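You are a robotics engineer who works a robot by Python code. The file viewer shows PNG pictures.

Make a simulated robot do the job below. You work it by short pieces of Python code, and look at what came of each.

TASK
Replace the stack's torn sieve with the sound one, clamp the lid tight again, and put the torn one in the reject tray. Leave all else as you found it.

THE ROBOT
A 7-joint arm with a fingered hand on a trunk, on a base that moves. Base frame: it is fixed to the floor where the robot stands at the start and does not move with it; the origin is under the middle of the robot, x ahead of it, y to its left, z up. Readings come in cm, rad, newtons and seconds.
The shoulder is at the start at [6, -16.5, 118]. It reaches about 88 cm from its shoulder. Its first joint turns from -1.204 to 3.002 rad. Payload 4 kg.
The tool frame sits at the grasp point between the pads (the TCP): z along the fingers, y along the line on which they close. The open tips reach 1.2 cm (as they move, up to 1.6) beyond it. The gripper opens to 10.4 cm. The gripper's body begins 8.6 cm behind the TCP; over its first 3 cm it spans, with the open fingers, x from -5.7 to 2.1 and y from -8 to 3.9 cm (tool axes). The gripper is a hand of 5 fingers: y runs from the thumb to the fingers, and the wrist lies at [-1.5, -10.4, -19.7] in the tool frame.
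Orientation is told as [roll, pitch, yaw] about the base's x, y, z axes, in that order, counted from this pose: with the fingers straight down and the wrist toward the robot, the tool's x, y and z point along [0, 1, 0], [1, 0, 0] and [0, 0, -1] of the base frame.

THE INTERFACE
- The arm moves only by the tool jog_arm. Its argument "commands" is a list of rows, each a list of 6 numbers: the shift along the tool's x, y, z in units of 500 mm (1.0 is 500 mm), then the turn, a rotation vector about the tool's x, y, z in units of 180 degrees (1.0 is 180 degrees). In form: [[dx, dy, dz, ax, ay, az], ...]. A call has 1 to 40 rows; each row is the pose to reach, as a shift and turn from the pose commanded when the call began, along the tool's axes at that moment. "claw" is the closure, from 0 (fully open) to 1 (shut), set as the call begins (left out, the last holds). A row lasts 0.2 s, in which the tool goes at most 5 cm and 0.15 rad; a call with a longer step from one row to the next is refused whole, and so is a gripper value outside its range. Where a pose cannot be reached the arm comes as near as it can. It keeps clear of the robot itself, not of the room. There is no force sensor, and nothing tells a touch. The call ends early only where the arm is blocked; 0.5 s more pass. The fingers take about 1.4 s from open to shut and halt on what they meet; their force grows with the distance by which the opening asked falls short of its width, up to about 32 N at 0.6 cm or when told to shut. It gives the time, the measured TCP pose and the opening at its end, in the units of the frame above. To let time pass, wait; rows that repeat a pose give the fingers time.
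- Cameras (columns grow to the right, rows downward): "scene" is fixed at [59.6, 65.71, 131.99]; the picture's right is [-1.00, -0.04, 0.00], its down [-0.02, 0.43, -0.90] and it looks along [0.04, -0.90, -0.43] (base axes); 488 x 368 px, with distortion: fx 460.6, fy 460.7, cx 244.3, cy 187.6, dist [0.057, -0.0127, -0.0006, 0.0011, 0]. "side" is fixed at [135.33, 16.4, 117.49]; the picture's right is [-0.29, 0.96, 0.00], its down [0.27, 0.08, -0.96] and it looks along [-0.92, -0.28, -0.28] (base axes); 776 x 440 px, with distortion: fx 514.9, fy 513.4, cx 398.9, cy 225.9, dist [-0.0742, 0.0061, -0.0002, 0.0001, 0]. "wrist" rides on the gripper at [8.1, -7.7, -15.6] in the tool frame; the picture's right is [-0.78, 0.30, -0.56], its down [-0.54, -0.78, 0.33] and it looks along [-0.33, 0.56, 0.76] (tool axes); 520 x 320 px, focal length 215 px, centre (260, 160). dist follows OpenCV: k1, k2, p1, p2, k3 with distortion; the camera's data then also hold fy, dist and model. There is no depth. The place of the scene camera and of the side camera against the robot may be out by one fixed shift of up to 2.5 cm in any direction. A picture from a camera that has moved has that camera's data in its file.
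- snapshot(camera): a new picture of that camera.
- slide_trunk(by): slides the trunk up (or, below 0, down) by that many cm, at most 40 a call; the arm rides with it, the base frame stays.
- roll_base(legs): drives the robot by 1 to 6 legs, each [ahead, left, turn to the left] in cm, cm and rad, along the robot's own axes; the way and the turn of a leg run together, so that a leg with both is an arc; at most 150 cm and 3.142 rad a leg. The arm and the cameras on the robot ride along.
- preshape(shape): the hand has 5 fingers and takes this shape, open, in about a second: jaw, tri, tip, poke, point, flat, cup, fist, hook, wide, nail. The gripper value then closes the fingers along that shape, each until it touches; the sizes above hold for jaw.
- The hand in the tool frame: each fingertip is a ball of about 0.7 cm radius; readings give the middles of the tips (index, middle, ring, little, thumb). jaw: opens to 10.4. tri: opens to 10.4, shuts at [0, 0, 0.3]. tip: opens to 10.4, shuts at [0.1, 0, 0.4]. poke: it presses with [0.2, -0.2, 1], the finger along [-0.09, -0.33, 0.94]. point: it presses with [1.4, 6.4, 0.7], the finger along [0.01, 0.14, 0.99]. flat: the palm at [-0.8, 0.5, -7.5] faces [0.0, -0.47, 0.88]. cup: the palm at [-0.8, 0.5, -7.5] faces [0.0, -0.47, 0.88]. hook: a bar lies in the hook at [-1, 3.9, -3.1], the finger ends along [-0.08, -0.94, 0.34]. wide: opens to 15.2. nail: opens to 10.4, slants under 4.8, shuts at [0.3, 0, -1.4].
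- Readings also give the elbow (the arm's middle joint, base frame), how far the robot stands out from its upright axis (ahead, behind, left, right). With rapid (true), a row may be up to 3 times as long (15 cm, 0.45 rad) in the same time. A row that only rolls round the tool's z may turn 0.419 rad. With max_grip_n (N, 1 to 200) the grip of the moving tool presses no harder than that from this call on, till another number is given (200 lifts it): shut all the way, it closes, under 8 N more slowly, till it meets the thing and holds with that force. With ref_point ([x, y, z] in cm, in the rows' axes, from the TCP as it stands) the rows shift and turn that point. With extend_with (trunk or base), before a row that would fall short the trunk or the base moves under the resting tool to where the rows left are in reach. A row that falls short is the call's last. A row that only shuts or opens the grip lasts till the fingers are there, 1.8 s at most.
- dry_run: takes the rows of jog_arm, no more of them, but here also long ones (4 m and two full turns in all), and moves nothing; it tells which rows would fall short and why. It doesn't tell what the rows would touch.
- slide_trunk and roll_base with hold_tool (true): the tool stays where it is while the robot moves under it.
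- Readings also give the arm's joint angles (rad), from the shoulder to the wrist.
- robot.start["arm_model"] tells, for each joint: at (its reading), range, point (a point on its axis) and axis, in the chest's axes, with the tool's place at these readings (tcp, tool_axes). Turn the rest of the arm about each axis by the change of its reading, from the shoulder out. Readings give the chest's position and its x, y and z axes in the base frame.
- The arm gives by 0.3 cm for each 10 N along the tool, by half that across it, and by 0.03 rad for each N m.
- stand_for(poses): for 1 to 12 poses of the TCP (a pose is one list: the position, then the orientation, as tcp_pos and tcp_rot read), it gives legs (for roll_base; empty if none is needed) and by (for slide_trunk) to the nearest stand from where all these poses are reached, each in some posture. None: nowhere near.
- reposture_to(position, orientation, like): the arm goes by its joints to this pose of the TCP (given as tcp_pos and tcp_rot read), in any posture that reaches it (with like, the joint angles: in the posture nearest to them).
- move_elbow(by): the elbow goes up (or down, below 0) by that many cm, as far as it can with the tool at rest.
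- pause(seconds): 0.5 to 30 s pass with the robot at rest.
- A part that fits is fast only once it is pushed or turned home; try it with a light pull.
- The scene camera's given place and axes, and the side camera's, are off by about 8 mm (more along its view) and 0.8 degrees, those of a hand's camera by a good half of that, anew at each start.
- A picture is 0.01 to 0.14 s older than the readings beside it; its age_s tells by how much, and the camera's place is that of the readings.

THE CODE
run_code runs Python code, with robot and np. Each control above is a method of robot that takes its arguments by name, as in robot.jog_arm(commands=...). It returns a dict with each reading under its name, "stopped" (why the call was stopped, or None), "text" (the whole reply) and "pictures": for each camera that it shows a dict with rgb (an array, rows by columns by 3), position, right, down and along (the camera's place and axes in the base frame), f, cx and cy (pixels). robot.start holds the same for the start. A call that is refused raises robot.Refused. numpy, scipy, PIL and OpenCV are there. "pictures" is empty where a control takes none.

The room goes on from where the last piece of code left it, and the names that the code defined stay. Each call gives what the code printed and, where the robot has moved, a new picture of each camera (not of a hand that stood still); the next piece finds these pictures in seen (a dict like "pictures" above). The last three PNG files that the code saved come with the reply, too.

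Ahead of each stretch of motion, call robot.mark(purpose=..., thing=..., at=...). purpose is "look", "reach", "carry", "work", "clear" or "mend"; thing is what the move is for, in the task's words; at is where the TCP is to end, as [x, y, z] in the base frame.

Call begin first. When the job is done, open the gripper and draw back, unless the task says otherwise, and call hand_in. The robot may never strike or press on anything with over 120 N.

Request:
begin()

```text
The code runs in /workdir/runs/start0.
clock: 0.0
tcp_pos: [30.33, -42.43, 109.35]
tcp_rot: [0.002, 0.001, -0.001]
grip_width: 10.37
shape: jaw
fingertips: [[0.58, 5.82, 0.32], [-1.11, 5.87, 0.42], [-2.74, 5.86, 0.03], [-4.32, 5.68, -1.93], [0.0, -5.91, 0.14]]
joint angles: [-0.326, 1.04, 1.229, 2.241, 1.45, -1.895, 0.171]
elbow: [1.52, -46.83, 103.06]
trunk travel left (down, up): [-67.5, 23.5]
robot x, y, heading: [-0.08, 0.09, 0.003]
stands out: [37.9, 24.0, 24.0, 53.8]
chest position: [0.05, -0.38, 118.03]
chest axes: [[1.0, 0.0, -0.0005], [0.0, 1.0, 0.0039], [0.0005, -0.0039, 1.0]]
at 0 s; pictures: scene, wrist, side
```

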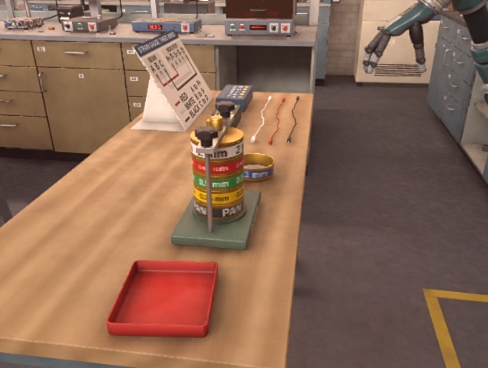

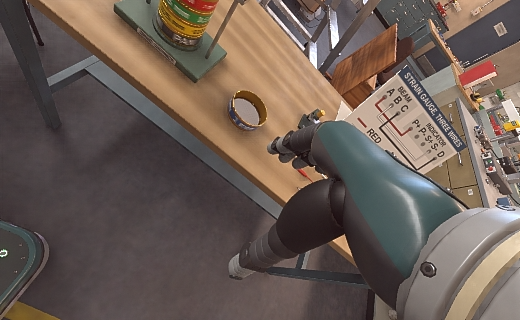

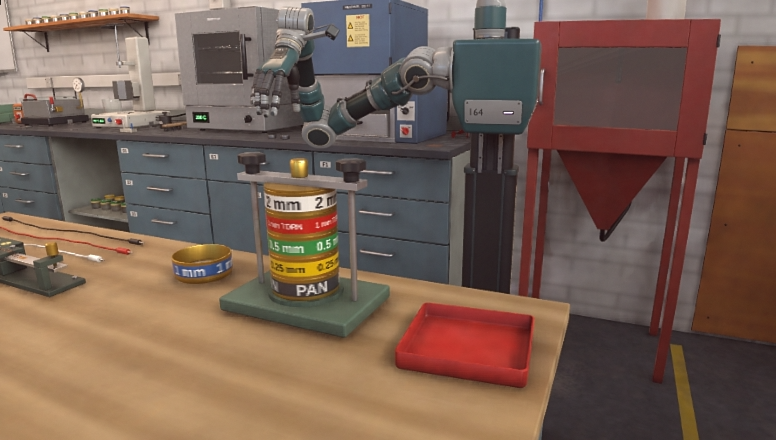

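```python
from PIL import Image
import cv2, json
print({k:(v if k!='pictures' else None) for k,v in robot.start.items()})
P=robot.start['pictures']
for c in P:
    print(c,{k:v for k,v in P[c].items() if k!='rgb'})
def crop(img,box,s,name):
    im=Image.fromarray(img).crop(box)
    im=im.resize((int(im.width*s),int(im.height*s)),Image.LANCZOS); im.save(name)
crop(P['side']['rgb'],(150,130,410,350),4.5,'a.png')
crop(P['scene']['rgb'],(150,80,310,260),6,'b.png')
crop(P['wrist']['rgb'],(100,0,340,160),5,'c.png')
```

```text
{'stopped': None, 'text': 'clock: 0.0\ntcp_pos: [30.33, -42.43, 109.35]\ntcp_rot: [0.002, 0.001, -0.001]\ngrip_width: 10.37\nshape: jaw\nfingertips: [[0.58, 5.82, 0.32], [-1.11, 5.87, 0.42], [-2.74, 5.86, 0.03], [-4.32, 5.68, -1.93], [0.0, -5.91, 0.14]]\njoint angles: [-0.326, 1.04, 1.229, 2.241, 1.45, -1.895, 0.171]\nelbow: [1.52, -46.83, 103.06]\ntrunk travel left (down, up): [-67.5, 23.5]\nrobot x, y, heading: [-0.08, 0.09, 0.003]\nstands out: [37.9, 24.0, 24.0, 53.8]\nchest position: [0.05, -0.38, 118.03]\nchest axes: [[1.0, 0.0, -0.0005], [0.0, 1.0, 0.0039], [0.0005, -0.0039, 1.0]]', 'clock': 0.0, 'tcp_pos': [30.33, -42.43, 109.35], 'tcp_rot': [0.002, 0.001, -0.001], 'grip_width': 10.37, 'shape': 'jaw', 'fingertips': [[0.58, 5.82, 0.32], [-1.11, 5.87, 0.42], [-2.74, 5.86, 0.03], [-4.32, 5.68, -1.93], [0.0, -5.91, 0.14]], 'joint angles': [-0.326, 1.04, 1.229, 2.241, 1.45, -1.895, 0.171], 'elbow': [1.52, -46.83, 103.06], 'trunk travel left (down, up)': [-67.5, 23.5], 'robot x, y, heading': [-0.08, 0.09, 0.003], 'stands out': [37.9, 24.0, 24.0, 53.8], 'chest position': [0.05, -0.38, 118.03], 'chest axes': [[1.0, 0.0, -0.0005], [0.0, 1.0, 0.0039], [0.0005, -0.0039, 1.0]], 'pictures': None, 'arm_model': {'at': [-0.32725, 1.04091, 1.22854, 2.24188, 1.45107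, -1.8949, 0.17087], 'range': [[-1.15192, 2.96706], [-0.40143, 2.56563], [-2.56563, 2.56563], [0.03491, 2.51327], [-2.86234, 2.86234], [-2.00713, 2.00713], [-3.00197, 3.00197]], 'point': [[5.94, -9.04, 0.03], [5.94, -16.04, 0.06], [4.29, -24.86, -4.79], [1.58, -46.38, -14.78], [7.72, -46.62, -6.35], [19.78, -42.99, 11.4], [23.09, -43.02, 7.01]], 'axis': [[0.0, -1.0, 0.0039], [-0.9471, 0.0013, 0.3209], [-0.1622, -0.8647, -0.4754], [-0.7992, -0.1674, 0.5772], [0.5541, 0.1668, 0.8156], [0.1357, -0.9847, 0.1092], [0.6022, -0.0056, -0.7984]], 'slides': [False, False, False, False, False, False, False], 'tcp': [30.23, -41.63, -8.33], 'tool_axes': [[0.0001, 1.0, -0.0069], [1.0, -0.0001, 0.0004], [0.0004, -0.0069, -1.0]]}}
scene {'position': array([ 59.6 ,  65.71, 131.99]), 'right': array([-0.999 , -0.0442,  0.    ]), 'down': array([-0.0191,  0.4323, -0.9015]), 'along': array([ 0.0398, -0.9006, -0.4327]), 'f': 460.6, 'cx': 244.3, 'cy': 187.6, 'fy': 460.7, 'dist': array([ 0.057 , -0.0127, -0.0006,  0.0011,  0.    ]), 'model': 'radial', 'age_s': 0.106}
wrist {'position': array([ 22.54, -34.37, 124.9 ]), 'right': array([ 0.2953, -0.7771,  0.5557]), 'down': array([-0.7774, -0.5336, -0.333 ]), 'along': array([ 0.5553, -0.3337, -0.7618]), 'f': 214.6, 'cx': 260.0, 'cy': 160.0, 'age_s': 0.119}
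side {'position': array([135.33,  16.4 , 117.49]), 'right': array([-0.2898,  0.9571,  0.    ]), 'down': array([ 0.2707,  0.082 , -0.9592]), 'along': array([-0.918 , -0.278 , -0.2828]), 'f': 514.9, 'cx': 398.9, 'cy': 225.9, 'fy': 513.4, 'dist': array([-0.0742,  0.0061, -0.0002,  0.0001,  0.    ]), 'model': 'radial', 'age_s': 0.114}
at 0 s; pictures: a.png, b.png, c.png
```

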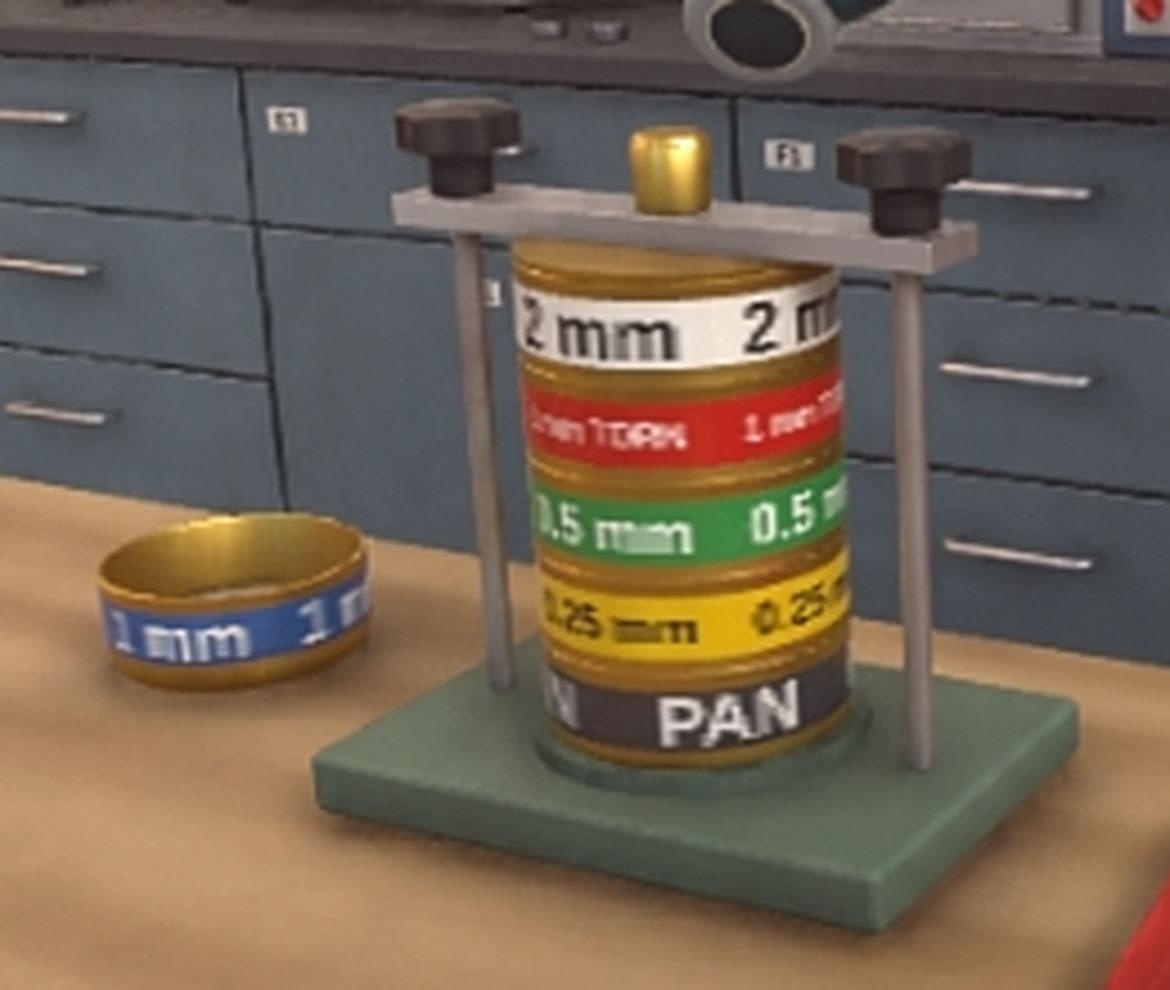

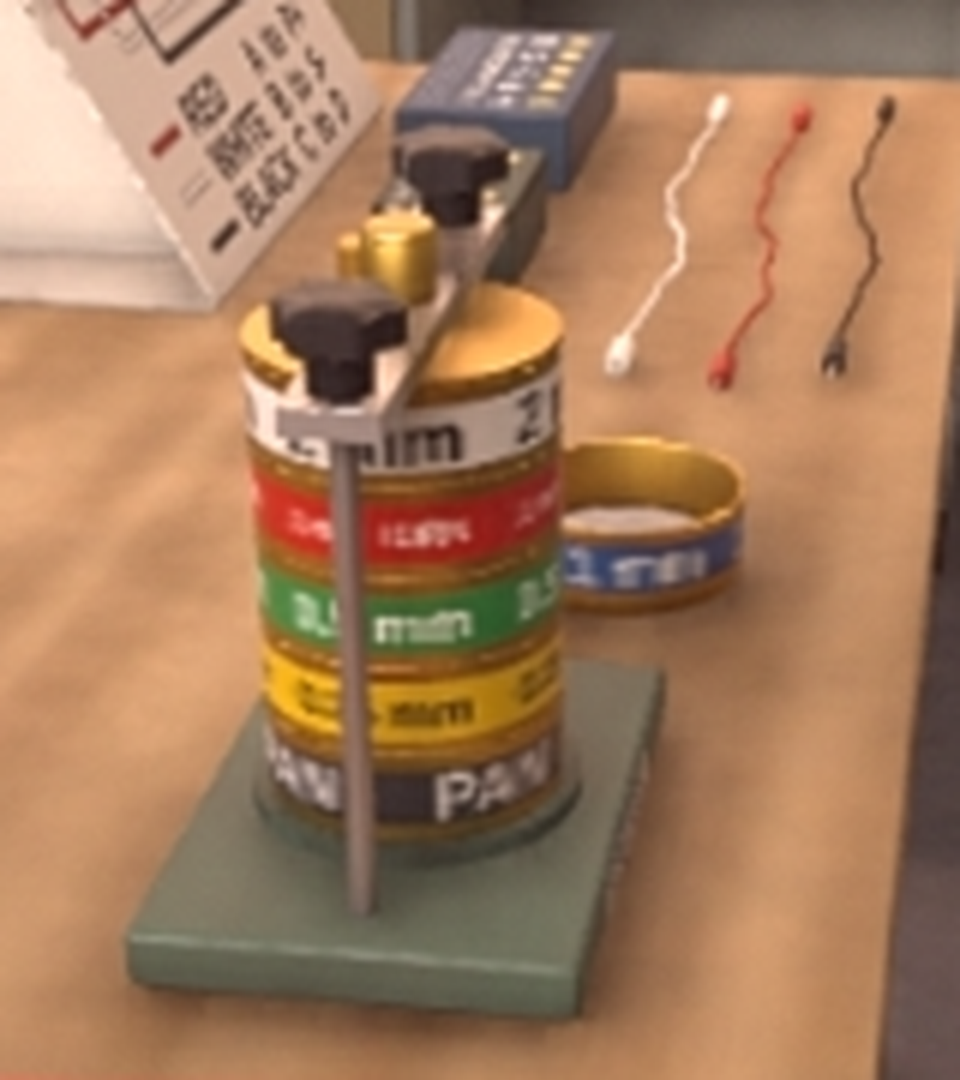

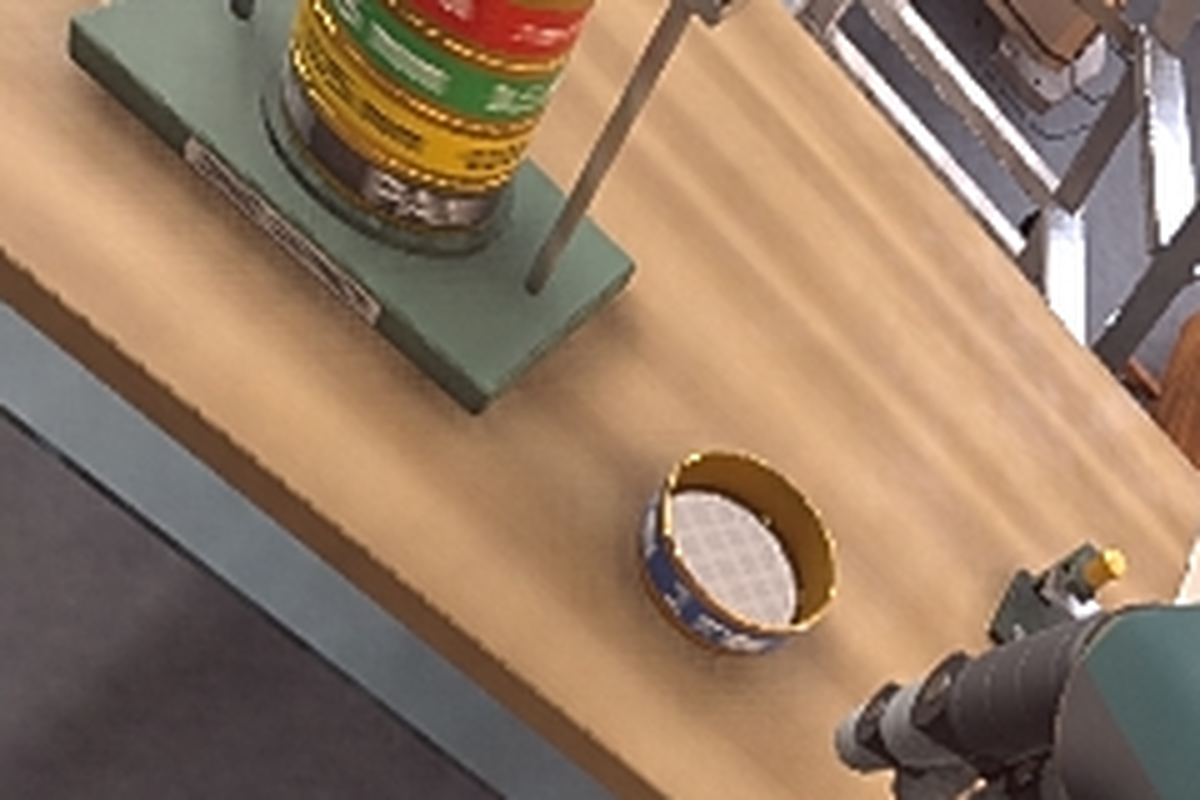

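```python
from scipy.optimize import least_squares
from scipy.spatial.transform import Rotation as Rot
def camR(c): return np.array([c['right'],c['down'],c['along']])
def Kof(c): return np.array([[c['f'],0,c['cx']],[0,c.get('fy',c['f']),c['cy']],[0,0,1.]])
def proj(c,p):
    p=np.atleast_2d(np.array(p,float)); q=(p-c['position'])@camR(c).T
    d=np.array(c.get('dist',np.zeros(5)),float)
    uv,_=cv2.projectPoints(q,np.zeros(3),np.zeros(3),Kof(c),d)
    return uv.reshape(-1,2)
def ray(c,uv):
    d=np.array(c.get('dist',np.zeros(5)),float)
    n=cv2.undistortPoints(np.array([[uv]],float),Kof(c),d).ravel()
    v=camR(c).T@np.array([n[0],n[1],1]); return v/np.linalg.norm(v)
def tri(obs):
    A=np.zeros((3,3));b=np.zeros(3)
    for c,uv in obs:
        v=ray(c,uv);M=np.eye(3)-np.outer(v,v);A+=M;b+=M@c['position']
    p=np.linalg.solve(A,b)
    return p,[np.round(proj(c,p)[0]-uv,1) for c,uv in obs]
def onz(c,uv,z):
    v=ray(c,uv);return c['position']+v*(z-c['position'][2])/v[2]
S,D,W=P['scene'],P['side'],P['wrist']
sa=lambda x,y:(150+x/4.5-.5,130+y/4.5-.5)
sb=lambda x,y:(150+x/6-.5,80+y/6-.5)
sc=lambda x,y:(100+x/5-.5,0+y/5-.5)
pts={'knobL top':[(D,sa(903,138)),(S,sb(340,298))],
'knobR top':[(D,sa(458,106)),(S,sb(452,138))],
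'gold top':[(D,sa(670,131)),(S,sb(400,222))],
'rodL bot':[(D,sa(921,768)),(S,sb(364,912)),(W,sc(240,15))],
'rodR bot':[(D,sa(503,690)),(W,sc(533,290))],
'base far-left top':[(D,sa(878,880)),(S,sb(128,935))],
'base near-left top':[(D,sa(1078,702)),(S,sb(580,968)),(W,sc(70,18))],
'base near-right top':[(S,sb(664,668)),(W,sc(485,392))],
'base far-right top':[(D,sa(314,760)),(W,sc(635,265))],
'spare top c':[(D,sa(234,556)),(S,sb(640,485)),(W,sc(750,542))],
}
for k,o in pts.items(): 
    p,e=tri(o);print(k,p.round(1),e)
crop(P['side']['rgb'],(228,140,378,220),8,'a.png')
crop(P['scene']['rgb'],(180,90,260,170),12,'b.png')
```

```text
knobL top [ 69.6 -10.6 106.3] [array([-0.4, -1.1]), array([-0. ,  0.9])]
knobR top [ 67.7 -27.5 106.4] [array([-0.4, -1.3]), array([0. , 0.9])]
gold top [ 68.7 -19.  106. ] [array([-0.4, -1.1]), array([0. , 0.8])]
rodL bot [ 69.8 -11.1  85.2] [array([-4.2, -1.4]), array([-0.7,  1. ]), array([-2.8, -1. ])]
rodR bot [ 67.9 -27.8  85.1] [array([-2.4, -0.6]), array([-1.6, -0.2])]
base far-left top [77.1 -9.1 85.2] [array([-1.3, -2.6]), array([-0.5,  2. ])]
base near-left top [62.8 -7.9 85.2] [array([-4.3, -1.7]), array([-1.6,  1.3]), array([-4.1, -1.1])]
base near-right top [ 60.2 -29.4  85.6] [array([-0.1, -0.1]), array([-0.1,  0.1])]
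base far-right top [ 74.9 -30.9  84.9] [array([-2. , -0.8]), array([-1.2, -0. ])]
spare top c [ 61.6 -43.5  86.9] [array([ 0.5, -2.5]), array([-1. ,  1.6]), array([0.5, 0.7])]
at 0 s; pictures: a.png, b.png
```

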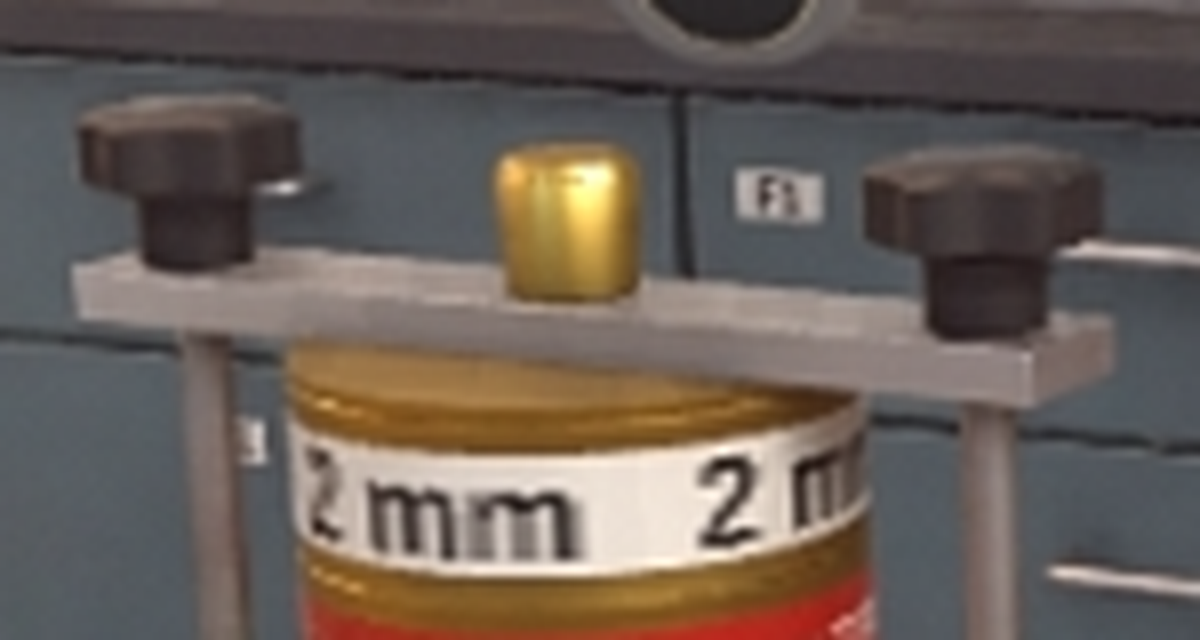

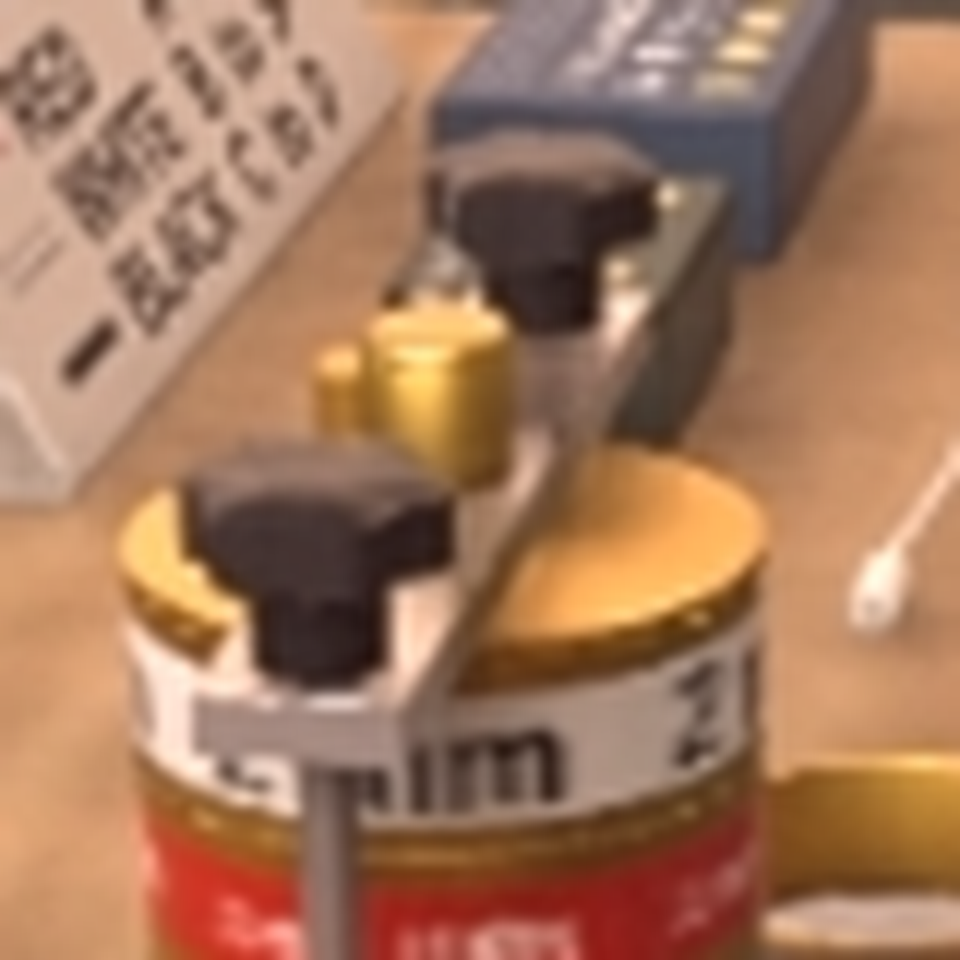

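```python
crop(P['side']['rgb'],(380,280,580,400),6,'a.png')
crop(P['scene']['rgb'],(80,230,320,368),5,'b.png')
crop(P['side']['rgb'],(0,190,260,320),5,'c.png')
AM=robot.start['arm_model']
q0=np.array(AM['at']);PT=np.array(AM['point']);AX=np.array(AM['axis']);AX/=np.linalg.norm(AX,axis=1)[:,None]
RNG=np.array(AM['range'])
def fk(q):
    Rm=np.eye(3);t=np.zeros(3);pts=[]
    for i in range(7):
        pts.append(Rm@PT[i]+t)
        Ri=Rot.from_rotvec(AX[i]*(q[i]-q0[i])).as_matrix()
        t=t+Rm@(PT[i]-Ri@PT[i]);Rm=Rm@Ri
    return Rm@np.array(AM['tcp'])+t, Rm@np.array(AM['tool_axes']).T, np.array(pts)
R0=np.array([[0,1,0],[1,0,0],[0,0,-1.]]).T
def Rof(rpy): return Rot.from_euler('xyz',rpy).as_matrix()@R0
print(fk(q0)[:2])
for uv in [(313,93),(300,220),(288,360)]: print('edge',onz(S,uv,83).round(1))
for uv in [(0,352),(0,228),(140,116)]: print('edge2',onz(S,uv,83).round(1))
for uv in [(570,305),(541,438),(0,213)]: print('edgeD',onz(D,uv,83).round(1))
```

```text
(array([ 30.23, -41.63,  -8.33]), array([[ 1.0e-04,  1.0e+00,  4.0e-04],
       [ 1.0e+00, -1.0e-04, -6.9e-03],
       [-6.9e-03,  4.0e-04, -1.0e+00]]))
edge [  39.  -130.6   83. ]
edge [ 51.5 -20.8  83. ]
edge [55.7 18.2 83. ]
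edge2 [95.8 18.2 83. ]
edge2 [113.4 -14.8  83. ]
edge2 [104.4 -94.3  83. ]
edgeD [57.7 20.9 83. ]
edgeD [90.9 17.7 83. ]
edgeD [  43.  -125.2   83. ]
at 0 s; pictures: a.png, b.png, c.png
```

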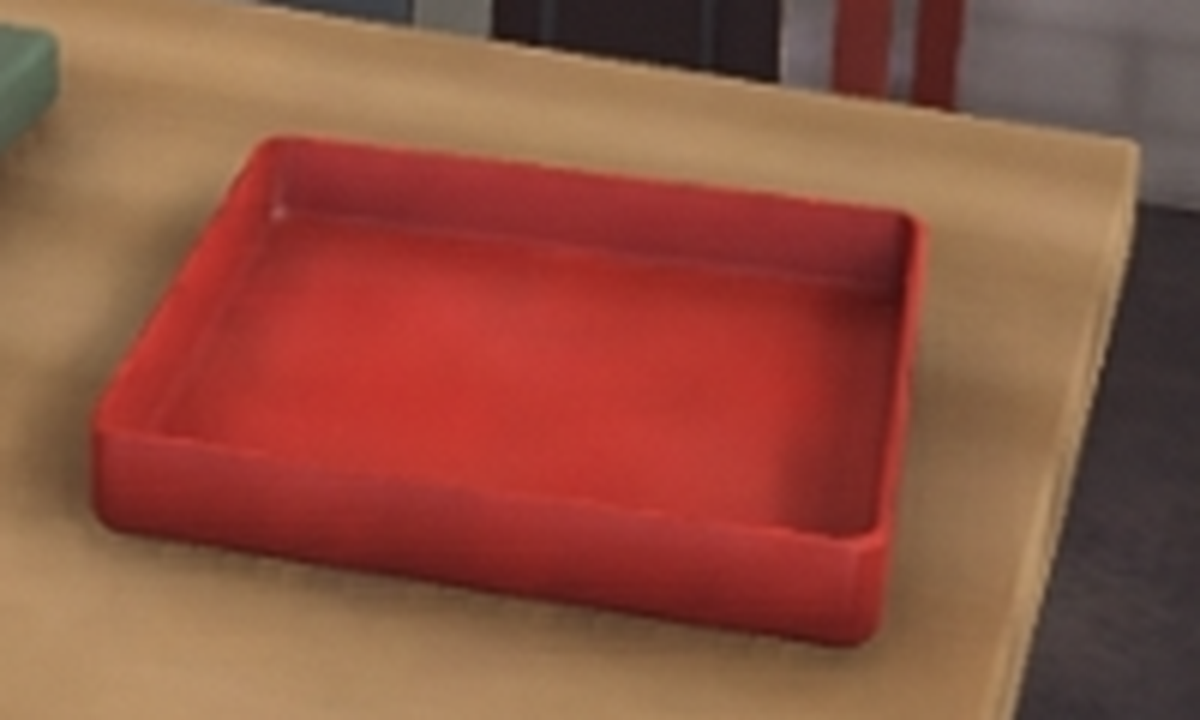

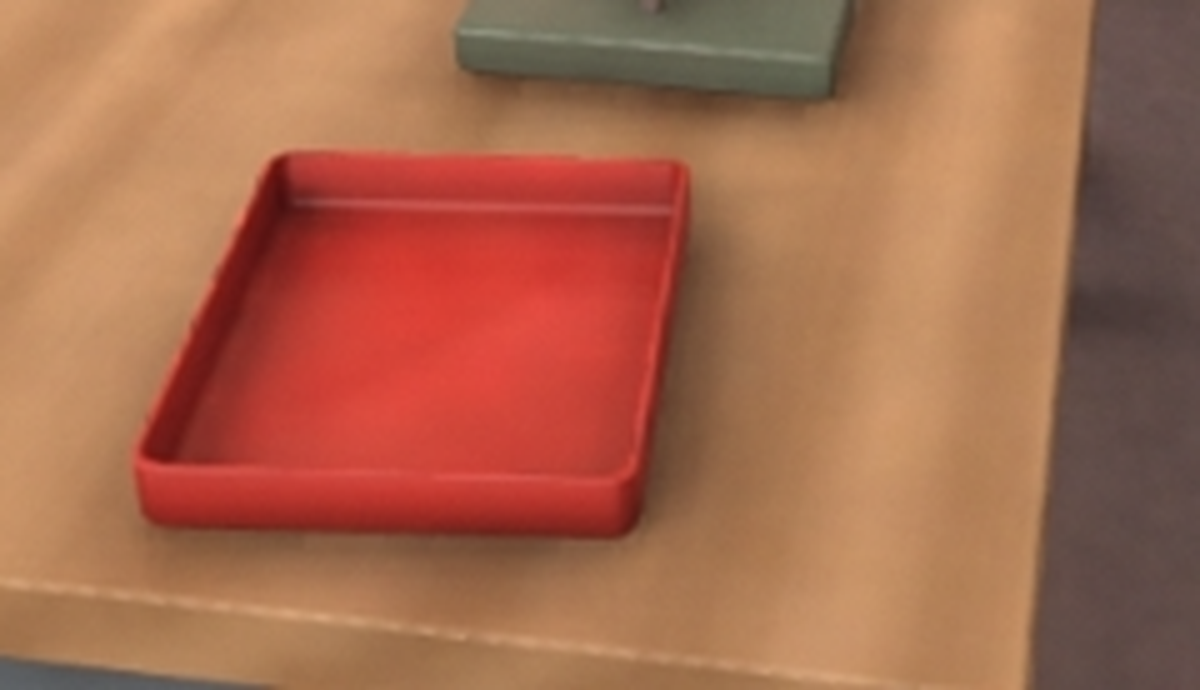

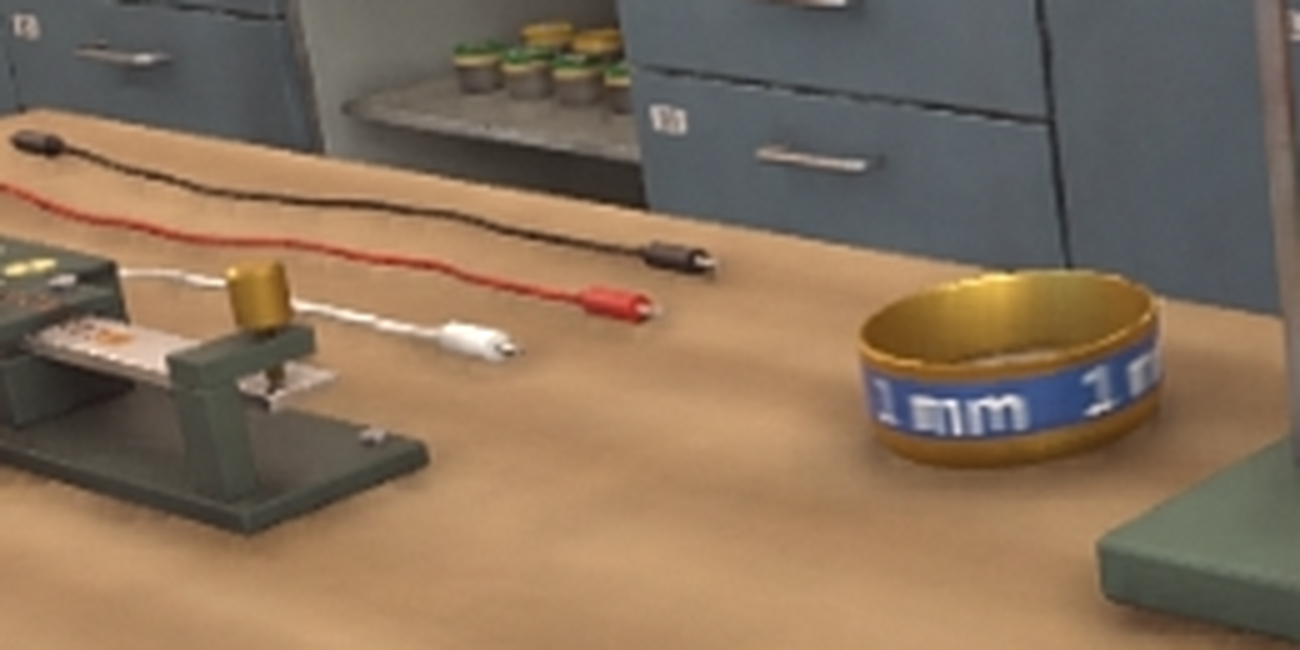

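```python
da=lambda x,y:(380+x/6-.5,280+y/6-.5)
db=lambda x,y:(80+x/5-.5,230+y/5-.5)
for k,o in {'t1':[(D,da(265,135)),(S,db(692,160))],'t2':[(D,da(930,215)),(S,db(640,480))],'t3':[(D,da(885,545)),(S,db(133,465))],'t4':[(D,da(88,425)),(S,db(275,150))],'tablecorner':[(D,da(1137,145)),(S,db(1030,705))],
  'basebot':[(D,sa(878,930)),(S,sb(130,980))],'basebot2':[(D,sa(1078,745)),(S,sb(578,1015))]}.items():
    p,e=tri(o);print(k,p.round(1),e)
def ik(p,Rm,qs,w=0.02):
    def f(q):
        a,b,_=fk(q)
        return np.r_[(a-p),30*Rot.from_matrix(b@Rm.T).as_rotvec(),w*(q-qs)]
    r=least_squares(f,np.clip(qs,RNG[:,0]+.06,RNG[:,1]-.06),bounds=(RNG[:,0]+.05,RNG[:,1]-.05),max_nfev=60)
    return r.x,np.linalg.norm(r.fun[:6])
def yawrange(p):
    q,e=ik(p,Rof([0,0,0]),q0)
    if e>.2: return None
    out=[]
    for s in(-1,1):
        qq=q.copy();y=0
        while abs(y)<3.5:
            qn,e=ik(p,Rof([0,0,y+s*.15]),qq)
            if e>.2 or np.abs(qn-qq).max()>.8:break
            qq=qn;y+=s*.15
        out.append(round(y,2))
    return out
for dx in (0,10,18):
  for dz in (0,10,20):
    print(dx,dz,[yawrange(np.array(k)-[dx,0,118+dz]) for k in ([69.6,-10.6,105.5],[67.7,-27.5,105.5])])
```

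```text
t1 [67.2 -0.6 85.4] [array([-1.3, -2.3]), array([-0.6,  2.2])]
t2 [67.2 15.4 85.5] [array([-2. , -2.8]), array([-1.2,  3.3])]
t3 [81.9 15.2 85.4] [array([-2.7, -3.4]), array([-1.7,  3.2])]
t4 [81.9 -0.6 85.4] [array([-1.6, -2.8]), array([-0.8,  2.2])]
tablecorner [56.3 20.5 82.9] [array([-1.7, -2.1]), array([-1. ,  3.1])]
basebot [77.2 -9.2 83.5] [array([-1.3, -2.5]), array([-0.5,  1.9])]
basebot2 [62.6 -7.5 83.6] [array([-1.1, -2.2]), array([-0.5,  2. ])]
0 0 [None, [-0.9, 0.9]]
0 10 [None, [-0.45, 0.6]]
0 20 [[-1.65, 1.5], [-1.95, 1.35]]
10 0 [[-0.3, 1.5], [-1.65, 1.95]]
10 10 [[0, 1.05], [-1.35, 1.35]]
10 20 [[-2.4, 3.3], [-3.45, 3.0]]
18 0 [[-0.75, 2.1], [-2.25, 3.3]]
18 10 [[-0.3, 1.8], [-2.25, 2.85]]
18 20 [[-1.8, 3.6], [-2.1, 3.45]]
at 0 s; pictures: none, as the robot has not moved
```

```python
LOG=[]
def keep(tag,r=None):
    pics={}
    for c in('wrist','scene','side'):
        s=robot.snapshot(camera=c); pics[c]=s['pictures'][c]
    LOG.append(dict(tag=tag,r={k:v for k,v in (r or s).items() if k!='pictures'},s={k:v for k,v in s.items() if k!='pictures'},pics=pics))
    return LOG[-1]
LOG.append(dict(tag='start',r=robot.start,s=robot.start,pics=P))
robot.mark(purpose='reach',thing='right clamp knob',at=[67.7,-27.5,105.7])
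r=robot.slide_trunk(by=20)
print(r['text'])
r=robot.roll_base(legs=[[15,0,0]])
print(r['text'])
L=keep('stand',r)
print(L['s'])
Image.fromarray(L['pics']['wrist']['rgb']).resize((1560,960),Image.LANCZOS).save('a.png')
```

```text
clock: 3.0
tcp_pos: [30.33, -42.51, 129.35]
tcp_rot: [0.002, 0.002, -0.001]
grip_width: 10.37
shape: jaw
fingertips: [[0.58, 5.82, 0.32], [-1.11, 5.87, 0.42], [-2.74, 5.86, 0.03], [-4.32, 5.68, -1.93], [0.0, -5.91, 0.14]]
joint angles: [-0.325, 1.04, 1.225, 2.241, 1.45, -1.895, 0.171]
elbow: [1.53, -46.9, 123.02]
trunk travel left (down, up): [-87.5, 3.5]
robot x, y, heading: [-0.08, 0.09, 0.003]
stands out: [38.0, 24.0, 24.0, 53.9]
chest position: [0.17, -0.67, 138.02]
chest axes: [[1.0, 0.0, -0.0005], [0.0, 1.0, 0.0041], [0.0005, -0.0041, 1.0]]
clock: 5.0
tcp_pos: [45.69, -42.63, 129.34]
tcp_rot: [0.002, 0.002, -0.001]
grip_width: 10.37
shape: jaw
fingertips: [[0.58, 5.82, 0.32], [-1.11, 5.87, 0.42], [-2.74, 5.86, 0.03], [-4.32, 5.68, -1.93], [0.0, -5.91, 0.14]]
joint angles: [-0.323, 1.04, 1.225, 2.243, 1.452, -1.897, 0.173]
elbow: [17.11, -46.84, 122.83]
trunk travel left (down, up): [-87.5, 3.5]
robot x, y, heading: [15.34, -0.07, -0.0]
stands out: [38.0, 24.0, 24.0, 53.9]
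chest position: [15.41, -0.56, 138.13]
chest axes: [[1.0, -0.0001, -0.0011], [0.0001, 1.0, 0.004], [0.0011, -0.004, 1.0]]
{'stopped': None, 'text': 'taken', 'taken': ''}
at 5 s; pictures: scene, wrist, side, a.png
```

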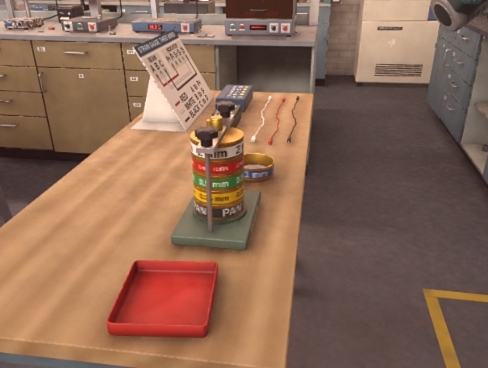

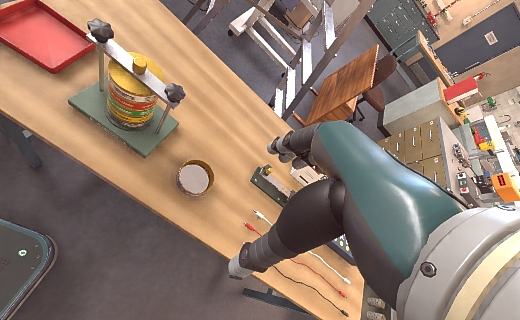

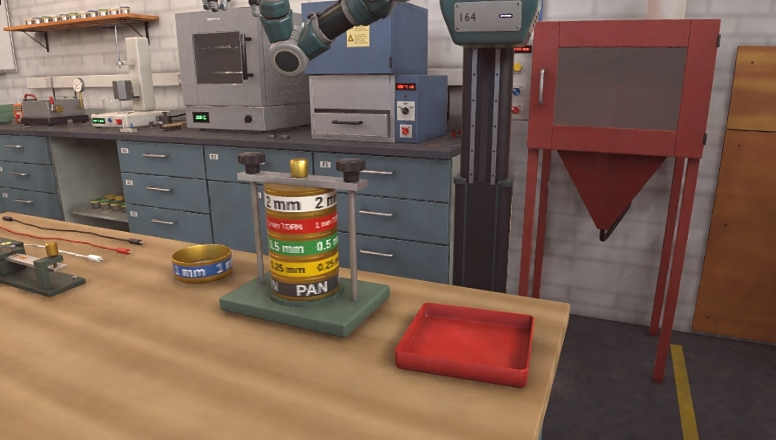

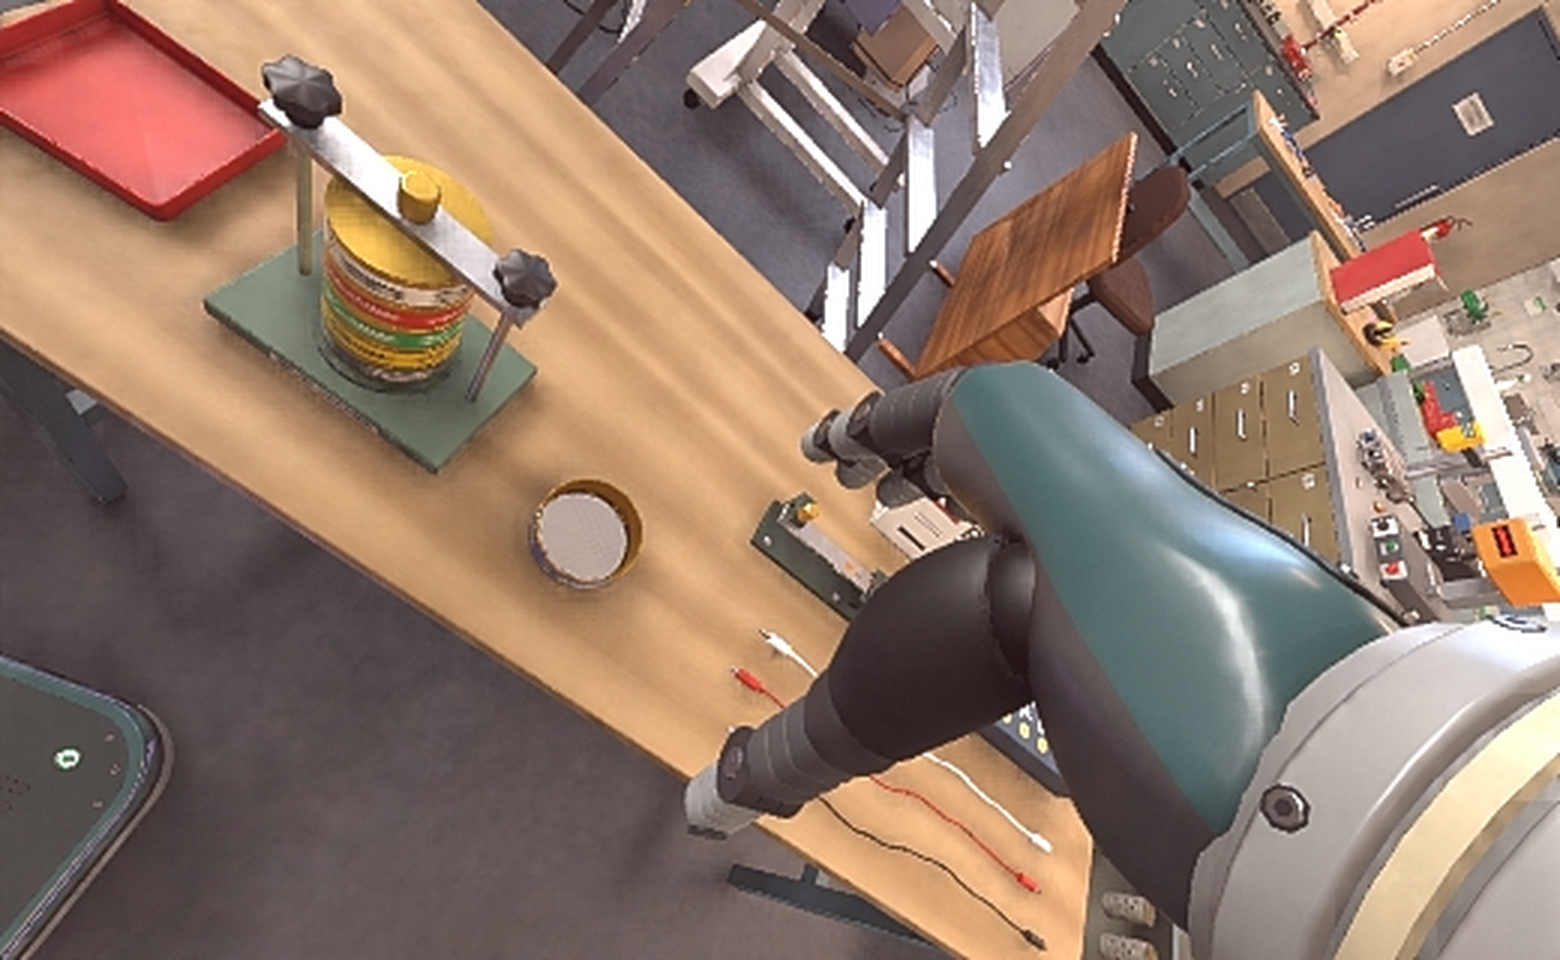

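```python
LOG[-1]['s']=LOG[-1]['r']
def keep(tag,r):
    pics={c:robot.snapshot(camera=c)['pictures'][c] for c in('wrist','scene','side')}
    LOG.append(dict(tag=tag,r={k:v for k,v in r.items() if k!='pictures'},pics=pics))
    return LOG[-1]
CMD={'p':np.array(r['tcp_pos']),'R':Rof(r['tcp_rot']),'yaw':0.}
def rowof(p,Rm,base=None):
    b=base or CMD
    return list(b['R'].T@(np.array(p)-b['p'])/50)+list(Rot.from_matrix(b['R'].T@Rm).as_rotvec()/np.pi)
def Y(yaw): return Rof([0,0,yaw])
def dry(poses):
    return robot.dry_run(commands=[rowof(p,Rm) for p,Rm in poses])
KR=np.array([67.7,-27.5,105.7]);KL=np.array([69.6,-10.6,105.7])
for K in(KR,KL):
  for s in(-1,1):
    ps=[(K+[0,0,6],Y(0))]+[(K,Y(s*a)) for a in np.arange(0,3.15,.25)]
    d=dry(ps);print(K,s,d['text'])
print(d)
```

```text
[ 67.7 -27.5 105.7] -1 would fall short: row 12, 13, 14 (row 12: joint 6, 7 at its end (1 is at the shoulder); short by 0.2 cm and 0.14 rad; another posture of the arm reaches the last pose; with extend_with the robot looks for a place from which the rows are in reach)
fingertips at the last pose, as now bent (base frame): [[61.9, -28.7, 105.4], [61.6, -27.0, 105.3], [61.3, -25.3, 105.7], [61.3, -23.8, 107.6], [73.4, -26.4, 105.5]]
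[ 67.7 -27.5 105.7] 1 every row is in reach
fingertips at the last pose, as now bent (base frame): [[61.7, -27.1, 105.4], [61.9, -25.4, 105.3], [62.1, -23.7, 105.7], [62.5, -22.2, 107.6], [73.4, -28.1, 105.5]]
[ 69.6 -10.6 105.7] -1 would fall short: row 11, 12, 13, 14 (row 11: joint 6, 7 at its end (1 is at the shoulder); short by 0.2 cm and 0.192 rad; another posture of the arm reaches the last pose; with extend_with the robot looks for a place from which the rows are in reach)
fingertips at the last pose, as now bent (base frame): [[63.8, -11.8, 105.4], [63.5, -10.1, 105.3], [63.2, -8.4, 105.7], [63.2, -6.9, 107.6], [75.3, -9.5, 105.5]]
[ 69.6 -10.6 105.7] 1 every row is in reach
fingertips at the last pose, as now bent (base frame): [[63.6, -10.1, 105.4], [63.8, -8.5, 105.3], [64.0, -6.8, 105.7], [64.4, -5.3, 107.6], [75.3, -11.2, 105.5]]
{'stopped': None, 'text': 'every row is in reach\nfingertips at the last pose, as now bent (base frame): [[63.6, -10.1, 105.4], [63.8, -8.5, 105.3], [64.0, -6.8, 105.7], [64.4, -5.3, 107.6], [75.3, -11.2, 105.5]]', 'every row is in reach': '', 'fingertips at the last pose, as now bent (base frame)': [[63.6, -10.1, 105.4], [63.8, -8.5, 105.3], [64.0, -6.8, 105.7], [64.4, -5.3, 107.6], [75.3, -11.2, 105.5]], 'pictures': {}}
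at 5 s; pictures: scene, wrist, side
```

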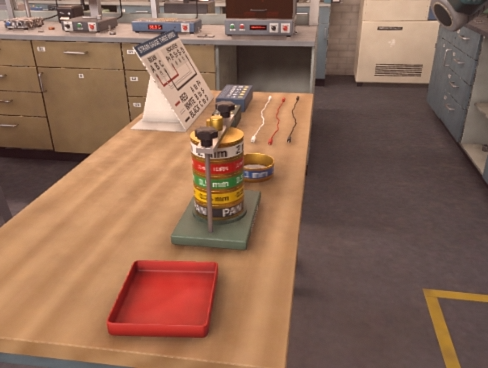

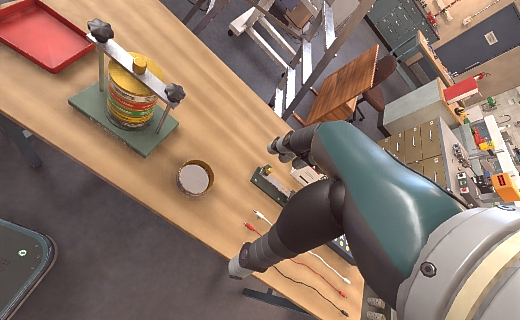

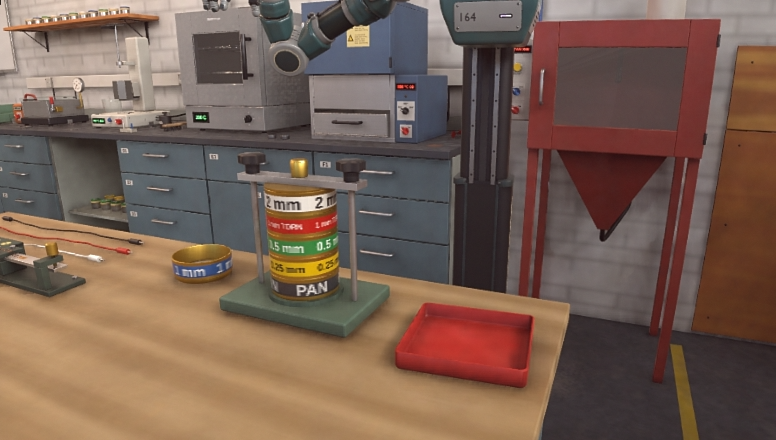

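```python
def plan(wps,v=3.5,w=0.13,ease=True,hold=0):
    # wps: list of (pos,yaw); polyline with rounded corners, eased
    pts=[np.r_[CMD['p'],CMD['yaw']]]+[np.r_[p,y] for p,y in wps]
    pts=np.array(pts,float)
    seg=[max(np.linalg.norm((b-a)[:3])/v,abs((b-a)[3])/w,1e-6) for a,b in zip(pts[:-1],pts[1:])]
    s=np.r_[0,np.cumsum(seg)];T=s[-1]
    if ease and T>2:
        n=int(np.ceil(T))+2
        sp=np.ones(n);sp[0]=sp[-1]=.35;sp[1]=min(sp[1],.75);sp[-2]=min(sp[-2],.75)
        u=np.cumsum(sp)/sp.sum()*T
    else:
        n=max(1,int(np.ceil(T)));u=np.arange(1,n+1)/n*T
    out=[np.array([np.interp(x,s,pts[:,k]) for k in range(4)]) for x in u]
    return out+[out[-1]]*hold
def run(out,tag=None,**kw):
    global r
    rows=[rowof(o[:3],Y(o[3])) for o in out]
    r=robot.jog_arm(commands=rows,**kw)
    CMD.update(p=out[-1][:3].copy(),R=Y(out[-1][3]),yaw=out[-1][3])
    show()
    if tag: keep(tag,r)
    return r
def show():
    e=np.array(r['tcp_pos'])-CMD['p'];er=Rot.from_matrix(Rof(r['tcp_rot'])@CMD['R'].T).as_rotvec()
    print('t',r['clock'],'tcp',r['tcp_pos'],r['tcp_rot'],'err',e.round(2),er.round(3),'grip',r['grip_width'],'stopped',r['stopped'])
    print('   tips',r['fingertips'],'q',r['joint angles'],'chest',r['chest position'])
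    if 'short' in r['text'] or r['stopped']: print(r['text'])
def go(wps,tag=None,v=3.5,w=0.13,hold=0,ease=True,**kw):
    return run(plan(wps,v,w,ease,hold),tag,**kw)
def big(c='wrist',box=None,s=3,name='a.png',i=-1):
    im=LOG[i]['pics'][c]['rgb']
    crop(im,box or (0,0,im.shape[1],im.shape[0]),s,name)
r=robot.preshape(shape='tri');show()
go([([61,-31,118],-0.6)],tag='in1',claw=0.35)
big()
```

```text
t 5.9 tcp [45.47, -42.61, 129.47] [0.002, 0.002, -0.001] err [-0.22  0.02  0.13] [0. 0. 0.] grip 10.19 stopped None
   tips [[0.82, 5.78, 0.33], [-0.87, 5.88, 0.43], [-2.44, -0.65, -4.89], [-3.72, -0.98, -5.65], [0.0, -5.91, 0.14]] q [-0.323, 1.04, 1.227, 2.243, 1.452, -1.897, 0.173] chest [15.35, -0.53, 138.01]
t 8.8 tcp [61.17, -30.62, 118.02] [-0.003, 0.0, -0.6] err [0.17 0.38 0.02] [-0.002  0.002  0.   ] grip 6.91 stopped None
   tips [[0.86, 4.12, 0.35], [-0.96, 4.11, 0.37], [-2.45, -0.7, -5.47], [-3.6, -0.79, -6.14], [0.03, -4.14, 0.26]] q [-0.651, 1.937, 0.517, 2.274, 1.009, -1.279, 1.696] chest [15.54, -0.38, 137.99]
at 9 s; pictures: scene, wrist, side, a.png
```

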